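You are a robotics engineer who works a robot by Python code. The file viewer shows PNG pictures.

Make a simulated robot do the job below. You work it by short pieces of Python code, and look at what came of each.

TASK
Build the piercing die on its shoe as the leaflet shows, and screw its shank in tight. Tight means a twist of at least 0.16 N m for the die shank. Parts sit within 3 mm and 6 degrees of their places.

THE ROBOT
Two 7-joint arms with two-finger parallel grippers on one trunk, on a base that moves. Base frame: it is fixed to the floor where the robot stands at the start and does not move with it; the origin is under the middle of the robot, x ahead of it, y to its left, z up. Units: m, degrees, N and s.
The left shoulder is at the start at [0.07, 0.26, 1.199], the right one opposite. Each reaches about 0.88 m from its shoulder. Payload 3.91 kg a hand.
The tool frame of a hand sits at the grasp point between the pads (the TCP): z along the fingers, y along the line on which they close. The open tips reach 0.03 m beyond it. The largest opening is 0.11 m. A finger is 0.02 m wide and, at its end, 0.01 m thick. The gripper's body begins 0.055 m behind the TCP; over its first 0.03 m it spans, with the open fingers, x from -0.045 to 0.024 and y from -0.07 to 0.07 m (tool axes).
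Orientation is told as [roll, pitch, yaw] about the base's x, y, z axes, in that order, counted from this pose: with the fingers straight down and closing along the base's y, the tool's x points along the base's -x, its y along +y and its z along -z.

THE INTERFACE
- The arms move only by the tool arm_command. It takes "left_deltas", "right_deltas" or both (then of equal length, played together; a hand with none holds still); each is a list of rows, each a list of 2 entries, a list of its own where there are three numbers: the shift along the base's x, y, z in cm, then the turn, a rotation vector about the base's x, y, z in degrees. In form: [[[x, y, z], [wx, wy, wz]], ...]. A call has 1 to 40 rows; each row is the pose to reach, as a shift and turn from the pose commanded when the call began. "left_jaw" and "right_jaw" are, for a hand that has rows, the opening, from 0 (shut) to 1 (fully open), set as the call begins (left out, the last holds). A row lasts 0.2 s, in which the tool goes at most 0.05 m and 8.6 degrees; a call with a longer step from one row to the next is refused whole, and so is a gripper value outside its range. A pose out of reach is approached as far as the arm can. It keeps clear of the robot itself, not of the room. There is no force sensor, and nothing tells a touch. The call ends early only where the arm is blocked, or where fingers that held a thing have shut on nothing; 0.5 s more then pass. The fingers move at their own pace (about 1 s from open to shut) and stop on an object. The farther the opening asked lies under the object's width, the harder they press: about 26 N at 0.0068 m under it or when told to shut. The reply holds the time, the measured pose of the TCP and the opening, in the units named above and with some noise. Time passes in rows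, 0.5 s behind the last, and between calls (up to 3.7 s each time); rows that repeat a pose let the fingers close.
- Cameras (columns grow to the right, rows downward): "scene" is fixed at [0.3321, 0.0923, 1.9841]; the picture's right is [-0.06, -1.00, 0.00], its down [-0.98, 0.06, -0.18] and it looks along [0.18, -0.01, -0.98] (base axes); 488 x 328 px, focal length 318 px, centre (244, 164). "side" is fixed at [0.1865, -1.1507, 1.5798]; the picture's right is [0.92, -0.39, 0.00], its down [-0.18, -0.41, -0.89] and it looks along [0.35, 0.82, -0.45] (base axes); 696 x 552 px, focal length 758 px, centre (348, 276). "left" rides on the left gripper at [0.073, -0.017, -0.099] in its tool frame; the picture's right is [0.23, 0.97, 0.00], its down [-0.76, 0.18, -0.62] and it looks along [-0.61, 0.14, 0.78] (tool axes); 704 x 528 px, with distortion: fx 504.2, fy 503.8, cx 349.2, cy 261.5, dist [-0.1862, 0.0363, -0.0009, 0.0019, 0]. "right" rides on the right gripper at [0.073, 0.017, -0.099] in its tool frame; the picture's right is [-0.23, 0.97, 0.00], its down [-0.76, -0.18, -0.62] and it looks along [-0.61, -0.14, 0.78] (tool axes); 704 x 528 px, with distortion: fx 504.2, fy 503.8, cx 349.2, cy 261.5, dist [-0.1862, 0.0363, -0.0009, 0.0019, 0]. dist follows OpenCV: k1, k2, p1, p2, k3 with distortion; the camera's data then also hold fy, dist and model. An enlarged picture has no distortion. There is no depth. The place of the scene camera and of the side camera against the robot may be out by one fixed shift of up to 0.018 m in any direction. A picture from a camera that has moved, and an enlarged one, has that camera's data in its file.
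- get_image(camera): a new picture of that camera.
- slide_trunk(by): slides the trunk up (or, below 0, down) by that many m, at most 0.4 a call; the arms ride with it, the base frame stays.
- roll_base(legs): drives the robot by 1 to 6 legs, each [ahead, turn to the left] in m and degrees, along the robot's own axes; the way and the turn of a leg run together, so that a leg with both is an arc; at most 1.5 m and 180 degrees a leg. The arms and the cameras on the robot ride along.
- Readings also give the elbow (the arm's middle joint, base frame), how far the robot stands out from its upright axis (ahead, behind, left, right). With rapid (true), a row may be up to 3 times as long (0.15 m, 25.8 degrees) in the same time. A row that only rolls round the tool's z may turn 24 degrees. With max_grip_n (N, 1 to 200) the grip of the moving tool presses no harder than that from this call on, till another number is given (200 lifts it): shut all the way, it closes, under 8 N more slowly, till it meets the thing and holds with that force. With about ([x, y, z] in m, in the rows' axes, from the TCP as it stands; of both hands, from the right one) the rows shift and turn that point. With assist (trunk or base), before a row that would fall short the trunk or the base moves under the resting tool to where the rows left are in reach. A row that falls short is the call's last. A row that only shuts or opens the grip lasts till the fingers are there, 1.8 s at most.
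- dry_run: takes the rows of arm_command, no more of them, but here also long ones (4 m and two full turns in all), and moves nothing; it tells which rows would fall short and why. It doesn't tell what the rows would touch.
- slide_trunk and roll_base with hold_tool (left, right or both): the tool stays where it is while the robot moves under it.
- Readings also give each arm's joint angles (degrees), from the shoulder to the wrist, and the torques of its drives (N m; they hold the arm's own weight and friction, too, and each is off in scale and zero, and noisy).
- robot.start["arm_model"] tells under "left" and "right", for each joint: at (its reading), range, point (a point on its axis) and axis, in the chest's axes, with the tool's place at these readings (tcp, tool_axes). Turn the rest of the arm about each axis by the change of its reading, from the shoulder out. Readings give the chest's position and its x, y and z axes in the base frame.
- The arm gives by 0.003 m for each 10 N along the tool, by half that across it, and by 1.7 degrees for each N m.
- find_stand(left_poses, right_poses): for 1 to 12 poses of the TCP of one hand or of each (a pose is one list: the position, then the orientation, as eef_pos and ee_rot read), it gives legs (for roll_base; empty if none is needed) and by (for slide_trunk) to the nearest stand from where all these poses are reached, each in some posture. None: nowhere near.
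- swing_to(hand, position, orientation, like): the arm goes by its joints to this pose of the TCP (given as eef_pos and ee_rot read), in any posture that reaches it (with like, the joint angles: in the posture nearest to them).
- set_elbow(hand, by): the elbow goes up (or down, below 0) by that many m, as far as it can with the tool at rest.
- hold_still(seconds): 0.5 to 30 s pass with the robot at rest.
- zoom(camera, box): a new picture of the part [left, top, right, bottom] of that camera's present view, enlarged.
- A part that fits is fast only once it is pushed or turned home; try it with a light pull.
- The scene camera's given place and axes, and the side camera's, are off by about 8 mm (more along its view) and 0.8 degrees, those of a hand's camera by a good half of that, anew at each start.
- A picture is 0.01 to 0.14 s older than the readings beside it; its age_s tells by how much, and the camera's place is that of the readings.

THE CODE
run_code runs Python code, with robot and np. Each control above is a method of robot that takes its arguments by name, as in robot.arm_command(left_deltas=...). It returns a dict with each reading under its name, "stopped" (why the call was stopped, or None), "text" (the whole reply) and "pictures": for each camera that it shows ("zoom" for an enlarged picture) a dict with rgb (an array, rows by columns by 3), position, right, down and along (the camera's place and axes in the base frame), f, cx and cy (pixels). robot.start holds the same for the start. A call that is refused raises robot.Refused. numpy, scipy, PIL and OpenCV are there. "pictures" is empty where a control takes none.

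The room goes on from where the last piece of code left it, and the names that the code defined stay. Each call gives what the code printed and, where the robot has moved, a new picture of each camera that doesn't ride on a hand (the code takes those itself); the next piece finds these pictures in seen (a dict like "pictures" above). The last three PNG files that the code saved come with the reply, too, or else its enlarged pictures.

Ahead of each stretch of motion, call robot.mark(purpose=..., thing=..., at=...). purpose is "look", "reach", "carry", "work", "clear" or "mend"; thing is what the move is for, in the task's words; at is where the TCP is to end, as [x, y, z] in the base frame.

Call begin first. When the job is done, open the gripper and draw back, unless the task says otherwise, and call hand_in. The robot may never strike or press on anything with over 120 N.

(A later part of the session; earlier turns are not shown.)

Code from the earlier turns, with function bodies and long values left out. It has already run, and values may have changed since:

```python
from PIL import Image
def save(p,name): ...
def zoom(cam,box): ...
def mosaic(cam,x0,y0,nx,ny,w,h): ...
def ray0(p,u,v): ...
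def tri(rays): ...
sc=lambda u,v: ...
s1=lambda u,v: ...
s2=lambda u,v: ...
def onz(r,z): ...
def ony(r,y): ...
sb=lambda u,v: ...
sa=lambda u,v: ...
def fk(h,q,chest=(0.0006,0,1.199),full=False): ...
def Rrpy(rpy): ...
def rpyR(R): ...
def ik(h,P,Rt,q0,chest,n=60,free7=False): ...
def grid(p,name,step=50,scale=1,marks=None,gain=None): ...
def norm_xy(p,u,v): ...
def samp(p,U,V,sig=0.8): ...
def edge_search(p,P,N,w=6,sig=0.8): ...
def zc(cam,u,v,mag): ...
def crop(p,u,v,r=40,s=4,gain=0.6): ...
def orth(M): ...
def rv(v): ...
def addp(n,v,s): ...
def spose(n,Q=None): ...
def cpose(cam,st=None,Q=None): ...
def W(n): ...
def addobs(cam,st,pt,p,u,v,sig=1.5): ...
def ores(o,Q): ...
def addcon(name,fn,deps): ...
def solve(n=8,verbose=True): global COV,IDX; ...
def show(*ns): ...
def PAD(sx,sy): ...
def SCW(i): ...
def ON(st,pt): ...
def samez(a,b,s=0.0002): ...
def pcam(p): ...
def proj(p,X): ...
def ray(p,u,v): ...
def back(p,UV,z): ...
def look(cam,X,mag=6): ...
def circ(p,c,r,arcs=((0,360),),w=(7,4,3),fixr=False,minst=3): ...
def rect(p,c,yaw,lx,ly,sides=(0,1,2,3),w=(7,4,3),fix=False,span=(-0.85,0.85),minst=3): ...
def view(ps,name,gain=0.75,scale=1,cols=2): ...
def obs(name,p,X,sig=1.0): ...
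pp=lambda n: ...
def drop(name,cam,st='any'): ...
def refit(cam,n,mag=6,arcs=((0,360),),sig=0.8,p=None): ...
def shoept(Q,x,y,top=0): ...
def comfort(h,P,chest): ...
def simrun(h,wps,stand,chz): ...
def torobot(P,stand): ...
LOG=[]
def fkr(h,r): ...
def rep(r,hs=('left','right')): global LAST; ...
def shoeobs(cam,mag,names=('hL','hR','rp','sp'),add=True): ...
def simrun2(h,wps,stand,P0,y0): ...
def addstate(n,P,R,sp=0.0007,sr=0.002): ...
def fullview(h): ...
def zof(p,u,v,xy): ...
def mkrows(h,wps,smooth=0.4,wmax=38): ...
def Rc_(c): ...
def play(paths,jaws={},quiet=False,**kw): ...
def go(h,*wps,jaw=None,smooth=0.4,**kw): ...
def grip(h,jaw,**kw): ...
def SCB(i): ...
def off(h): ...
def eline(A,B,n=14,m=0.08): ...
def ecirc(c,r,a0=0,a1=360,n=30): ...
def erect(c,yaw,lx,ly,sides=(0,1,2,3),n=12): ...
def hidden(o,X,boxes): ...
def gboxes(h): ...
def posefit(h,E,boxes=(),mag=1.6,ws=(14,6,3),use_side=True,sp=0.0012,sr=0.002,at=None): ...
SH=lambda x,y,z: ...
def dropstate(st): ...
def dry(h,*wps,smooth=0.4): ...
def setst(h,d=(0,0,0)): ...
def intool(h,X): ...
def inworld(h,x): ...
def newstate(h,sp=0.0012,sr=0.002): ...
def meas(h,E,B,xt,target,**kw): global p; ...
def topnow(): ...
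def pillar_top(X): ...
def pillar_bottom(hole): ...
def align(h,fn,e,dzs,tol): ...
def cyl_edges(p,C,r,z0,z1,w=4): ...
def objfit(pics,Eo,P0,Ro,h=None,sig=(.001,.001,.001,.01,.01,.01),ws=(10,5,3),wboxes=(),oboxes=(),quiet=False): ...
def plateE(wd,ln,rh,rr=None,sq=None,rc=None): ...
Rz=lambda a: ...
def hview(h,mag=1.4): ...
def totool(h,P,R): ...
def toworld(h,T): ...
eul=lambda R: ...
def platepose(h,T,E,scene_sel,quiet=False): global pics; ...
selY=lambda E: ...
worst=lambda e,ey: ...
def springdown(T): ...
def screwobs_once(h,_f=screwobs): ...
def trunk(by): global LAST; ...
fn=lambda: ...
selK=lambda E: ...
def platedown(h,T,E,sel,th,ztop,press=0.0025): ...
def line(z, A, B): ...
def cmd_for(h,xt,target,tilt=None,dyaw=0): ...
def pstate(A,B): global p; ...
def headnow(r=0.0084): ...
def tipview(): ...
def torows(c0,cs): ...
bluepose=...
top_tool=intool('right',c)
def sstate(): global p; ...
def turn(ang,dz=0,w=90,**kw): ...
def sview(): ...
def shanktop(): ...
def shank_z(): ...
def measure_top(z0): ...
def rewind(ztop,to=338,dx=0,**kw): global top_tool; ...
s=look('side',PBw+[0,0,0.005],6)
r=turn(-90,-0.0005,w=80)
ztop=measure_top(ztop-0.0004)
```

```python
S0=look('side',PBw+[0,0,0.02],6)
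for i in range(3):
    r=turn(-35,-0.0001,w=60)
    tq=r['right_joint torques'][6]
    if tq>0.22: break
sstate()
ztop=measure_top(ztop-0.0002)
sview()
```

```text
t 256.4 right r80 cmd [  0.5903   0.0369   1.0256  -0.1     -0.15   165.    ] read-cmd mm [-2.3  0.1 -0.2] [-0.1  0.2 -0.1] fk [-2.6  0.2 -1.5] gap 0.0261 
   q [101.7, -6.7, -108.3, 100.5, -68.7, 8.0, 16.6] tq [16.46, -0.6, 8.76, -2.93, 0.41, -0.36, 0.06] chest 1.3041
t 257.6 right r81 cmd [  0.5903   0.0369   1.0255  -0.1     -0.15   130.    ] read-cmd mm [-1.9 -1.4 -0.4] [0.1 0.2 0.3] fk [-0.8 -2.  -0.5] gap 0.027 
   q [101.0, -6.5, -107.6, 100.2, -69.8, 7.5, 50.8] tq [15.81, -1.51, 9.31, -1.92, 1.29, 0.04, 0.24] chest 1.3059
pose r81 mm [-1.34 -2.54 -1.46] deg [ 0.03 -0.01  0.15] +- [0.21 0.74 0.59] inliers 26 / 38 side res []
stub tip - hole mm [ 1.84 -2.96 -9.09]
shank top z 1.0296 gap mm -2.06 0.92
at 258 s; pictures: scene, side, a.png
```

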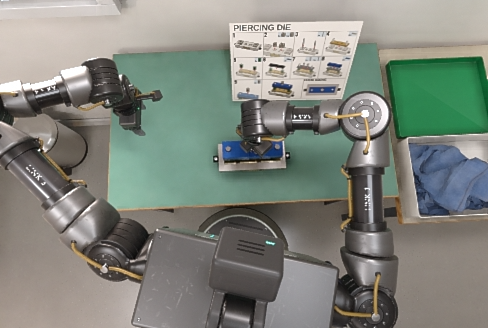

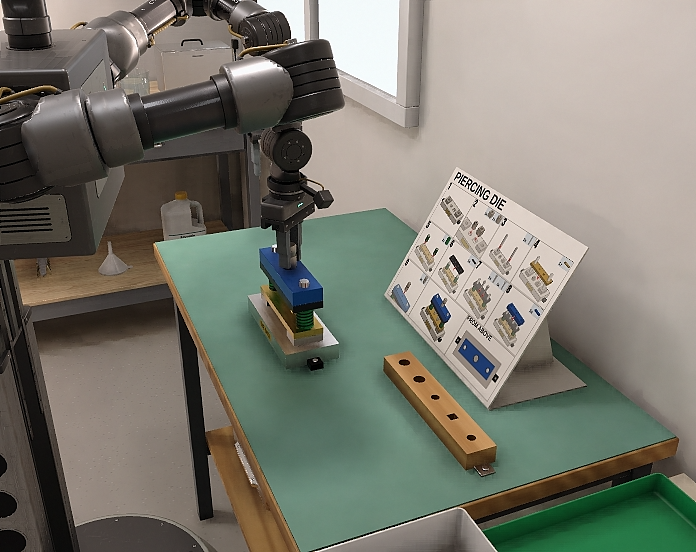

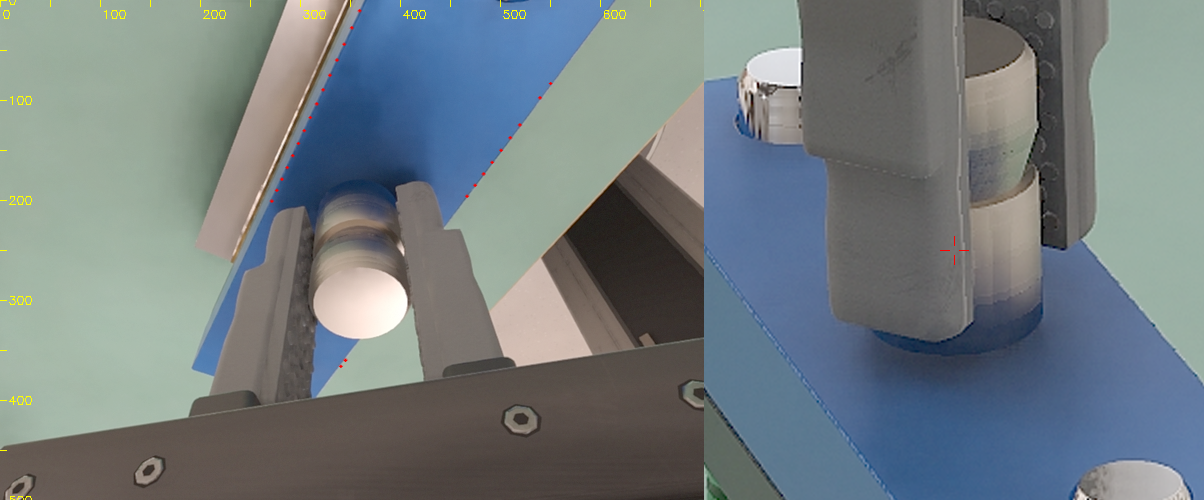

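```python
print([ (l['right_joint torques'][6]) for l in LOG[-30:]])
T=[]
for i in range(3):
    r=robot.hold_still(seconds=0.5); T.append(r['right_joint torques']); print(r['right_joint torques'],r['right_ee_rot'],r['right_eef_pos'],r['right_finger_gap'])
print(np.mean(T,0))
```

```text
[-0.12, -0.07, 0.01, 0.0, -0.01, 0.01, 0.01, 0.04, 0.01, -0.09, 0.03, 0.0, -0.08, 0.04, -0.03, 0.08, -0.07, -0.04, 0.03, 0.0, 0.0, -0.02, 0.06, 0.14, 0.02, 0.01, -0.01, 0.11, 0.06, 0.24]
[15.22, -0.48, 9.48, -1.7, 1.38, -0.03, 0.15] [0.0, 0.0, 130.3] [0.5884, 0.0355, 1.025] 0.027
[15.62, -0.65, 10.04, -1.91, 1.36, 0.07, 0.16] [0.0, 0.0, 130.3] [0.5884, 0.0355, 1.025] 0.027
[16.09, -1.1, 9.94, -2.04, 1.39, 0.04, 0.21] [0.0, 0.0, 130.3] [0.5884, 0.0355, 1.025] 0.027
[15.6433 -0.7433  9.82   -1.8833  1.3767  0.0267  0.1733]
at 259 s; pictures: scene, side
```

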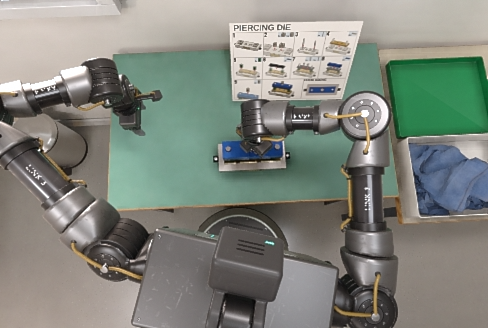

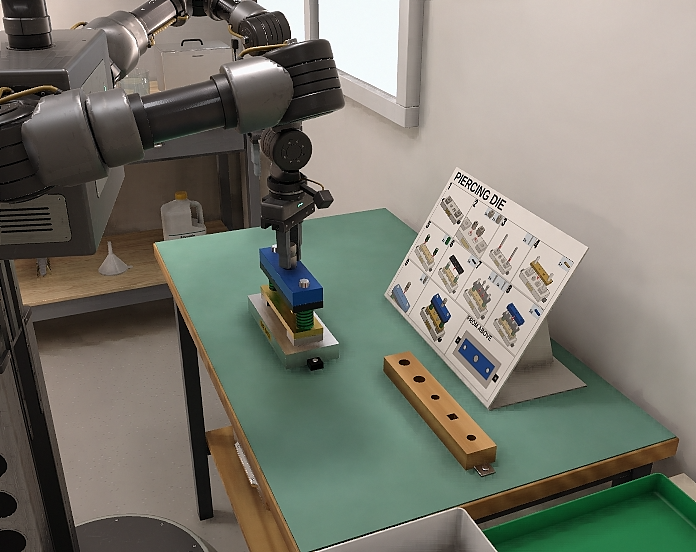

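```python
r=go('right',dict(t=0.6),dict(dyaw=-20,w=25),jaw=0,smooth=0.2,max_grip_n=200)
T=[r['right_joint torques']]
for i in range(2):
    r=robot.hold_still(seconds=0.5); T.append(r['right_joint torques']); print(r['right_joint torques'],r['right_ee_rot'],r['right_eef_pos'],r['right_finger_gap'])
print(np.mean(T,0))
sstate(); sview()
```

```text
t 261.0 right r82 cmd [  0.5903   0.0369   1.0255  -0.1     -0.15   110.    ] read-cmd mm [-2.6  0.3 -0.2] [-0.2  0.3  1. ] fk [-1.4  0.1 -1.5] gap 0.0266 
   q [101.2, -6.8, -108.2, 100.3, -69.2, 7.6, 70.5] tq [17.53, -0.28, 10.42, -4.63, 0.97, -0.32, 0.52] chest 1.3068
[18.09, -0.04, 10.85, -4.4, 0.97, -0.42, 0.45] [0.2, 0.2, 110.8] [0.5877, 0.0372, 1.0253] 0.0264
[17.67, -0.37, 10.55, -4.26, 0.97, -0.29, 0.47] [0.2, 0.2, 110.8] [0.5878, 0.0372, 1.0253] 0.0264
[17.7633 -0.23   10.6067 -4.43    0.97   -0.3433  0.48  ]
pose r82 mm [-1.74  0.09 -0.99] deg [ 0.01 -0.    0.04] +- [0.22 1.2  0.62] inliers 15 / 24 side res []
stub tip - hole mm [ 1.42 -0.41 -8.62]
at 262 s; pictures: scene, side, a.png
```

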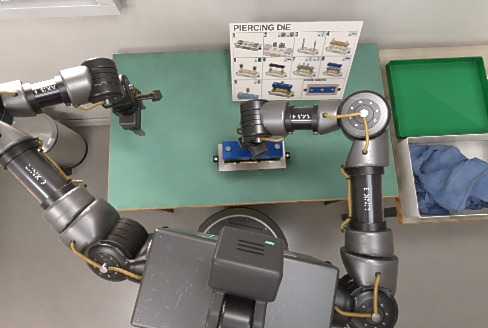

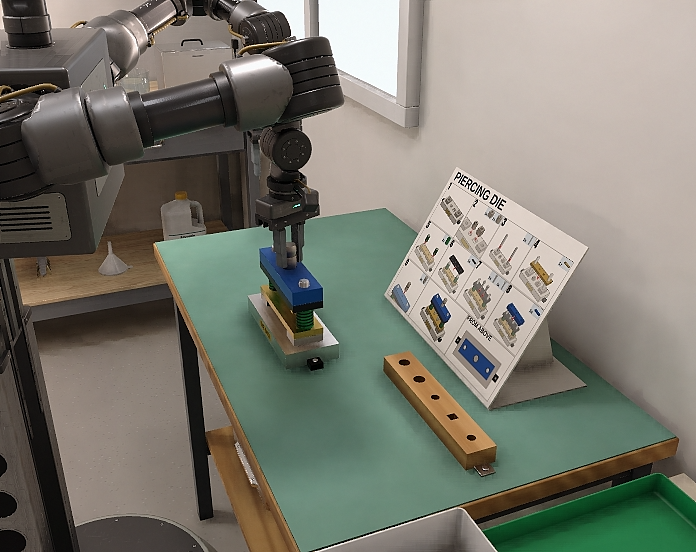

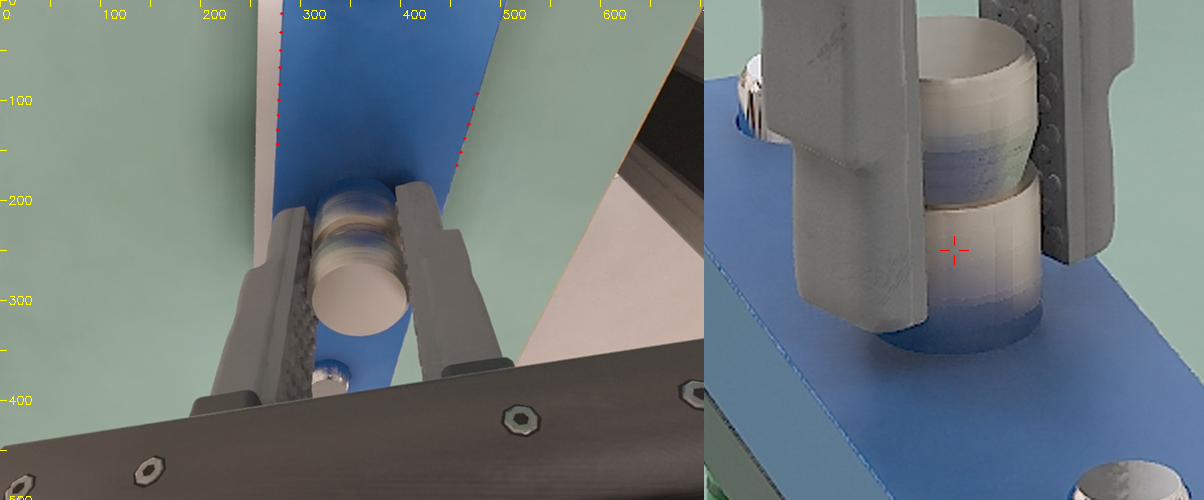

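```python
wps=(dict(t=0.6),dict(z=1.095),dict(p=[0.60,-0.20,1.12],yaw=90))
ok=dry('right',*wps); print(ok)
if ok:
    rows=mkrows('right',wps,0.3); print(rows.round(4))
```

```text
every row is in reach
True
[[  0.5903   0.0369   1.0255  -0.1     -0.15   110.    ]
 [  0.5903   0.0369   1.0255  -0.1     -0.15   110.    ]
 [  0.5903   0.0369   1.0255  -0.1     -0.15   110.    ]
 [  0.5903   0.0369   1.0336  -0.1     -0.15   110.    ]
 [  0.5903   0.0369   1.0631  -0.1     -0.15   110.    ]
 [  0.5907   0.0258   1.0907  -0.1     -0.15   109.0669]
 [  0.592   -0.0061   1.0995  -0.1     -0.15   106.3749]
 [  0.5936  -0.0434   1.1035  -0.1     -0.15   103.2262]
 [  0.5951  -0.0806   1.1074  -0.1     -0.15   100.0776]
 [  0.5966  -0.1179   1.1113  -0.1     -0.15    96.929 ]
 [  0.5982  -0.1552   1.1153  -0.1     -0.15    93.7804]
 [  0.5995  -0.1878   1.1187  -0.1     -0.15    91.0262]
 [  0.6     -0.2      1.12    -0.1     -0.15    90.    ]]
at 262 s; pictures: scene, side
```

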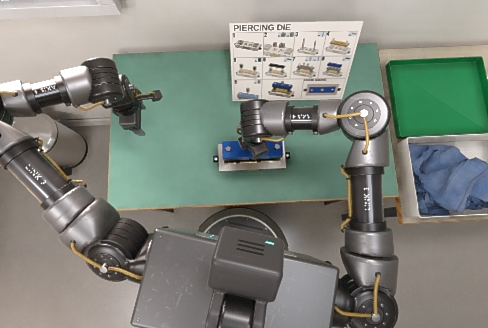

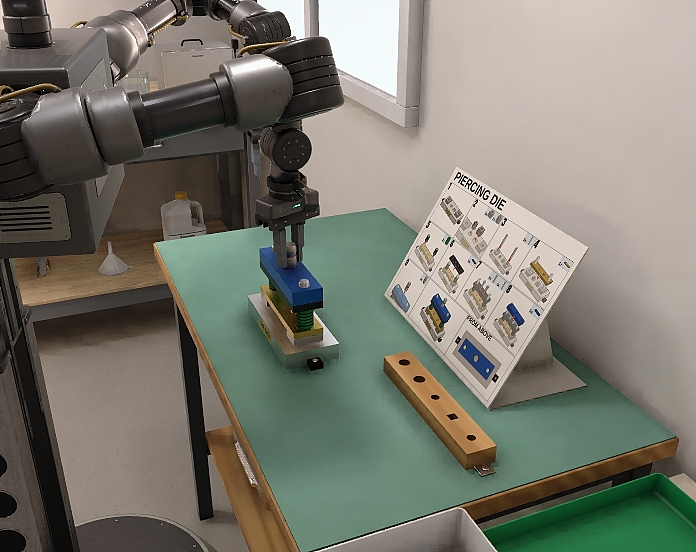

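```python
robot.mark(purpose='clear',thing='die shank',at=[0.60,-0.20,1.12])
r=go('right',*wps,jaw=0.075,smooth=0.3)
try: print(bluepose())
except Exception as e: print(e)
s=look('side',PBw+[0,0,-0.04],3.4); t_=look('scene',PBw+[0,0,-0.03],4.5)
view([s,t_],'a.png',gain=0.7)
lf=robot.zoom(camera='scene',box=[226,18,366,106])['pictures']['zoom']
l2=robot.zoom(camera='side',box=[380,160,600,420])['pictures']['zoom']
Image.fromarray(lf['rgb']).resize((lf['rgb'].shape[1]*2,lf['rgb'].shape[0]*2),Image.LANCZOS).save('b.png')
Image.fromarray(l2['rgb']).resize((l2['rgb'].shape[1]*2,l2['rgb'].shape[0]*2),Image.LANCZOS).save('c.png')
```

```text
t 265.8 right r83 cmd [ 0.6  -0.2   1.12 -0.1  -0.15 90.  ] read-cmd mm [-0.6  0.3  0.5] [0.3 0.2 0.5] fk [-1.3 -0.2  0.4] gap 0.0749 
   q [115.1, 25.9, -113.2, 110.0, -71.2, 17.2, 66.7] tq [17.31, -2.5, 7.5, -3.55, -0.28, 0.09, -0.05] chest 1.3074
obj d mm [-0.13  0.82 -0.07] deg [ 0.03 -0.47 -0.22] +- [0.09 0.16 0.13] [0.07 0.19 0.07] [('side', 105, 107), ('scene', 114, 117)]
blue [0.587  0.0378 0.9859] [ 0.0329 -0.4715 -0.8791]
None
at 266 s; pictures: scene, side, a.png, b.png, c.png
```

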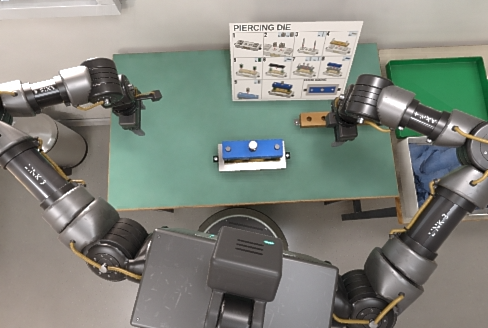

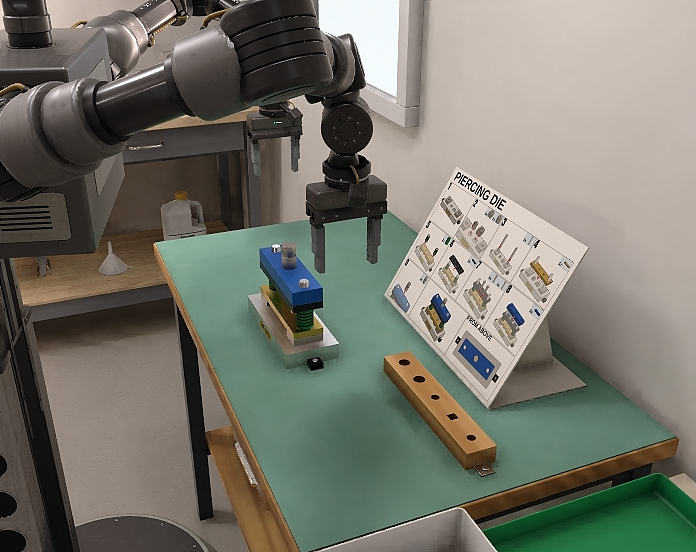

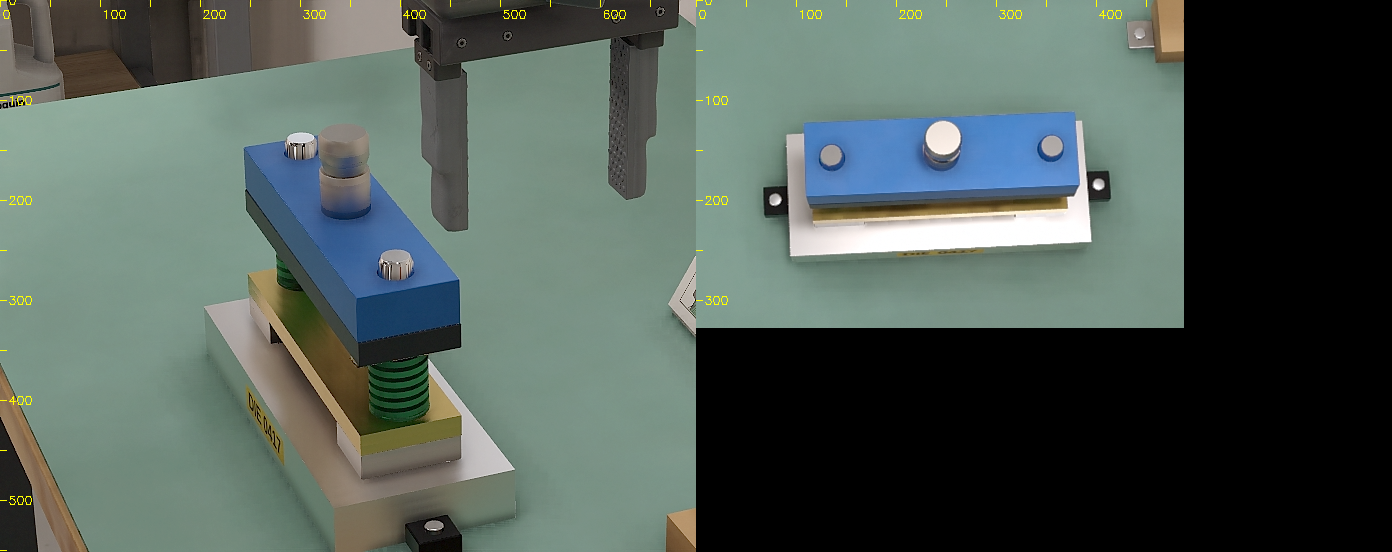

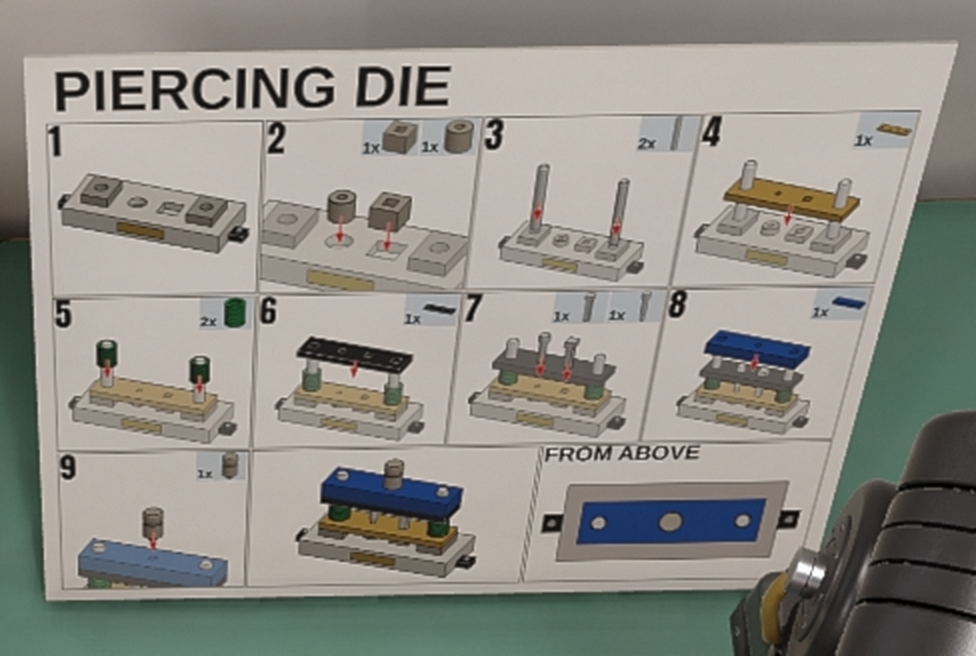

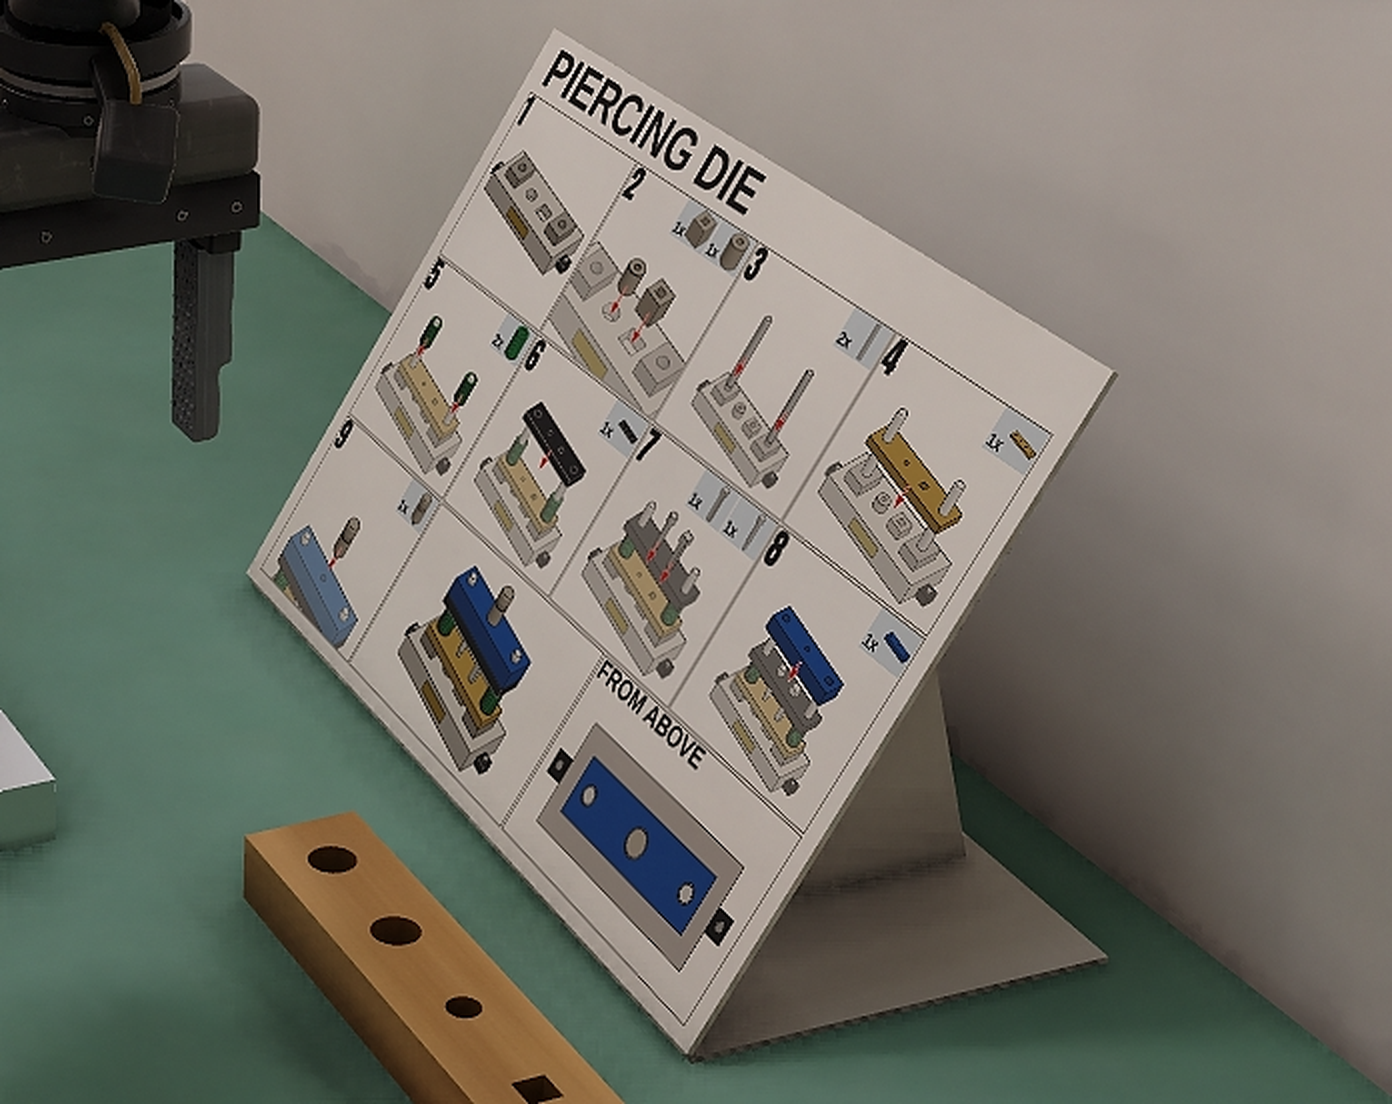

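Request:
hand_in()

```text
Handed in.
```

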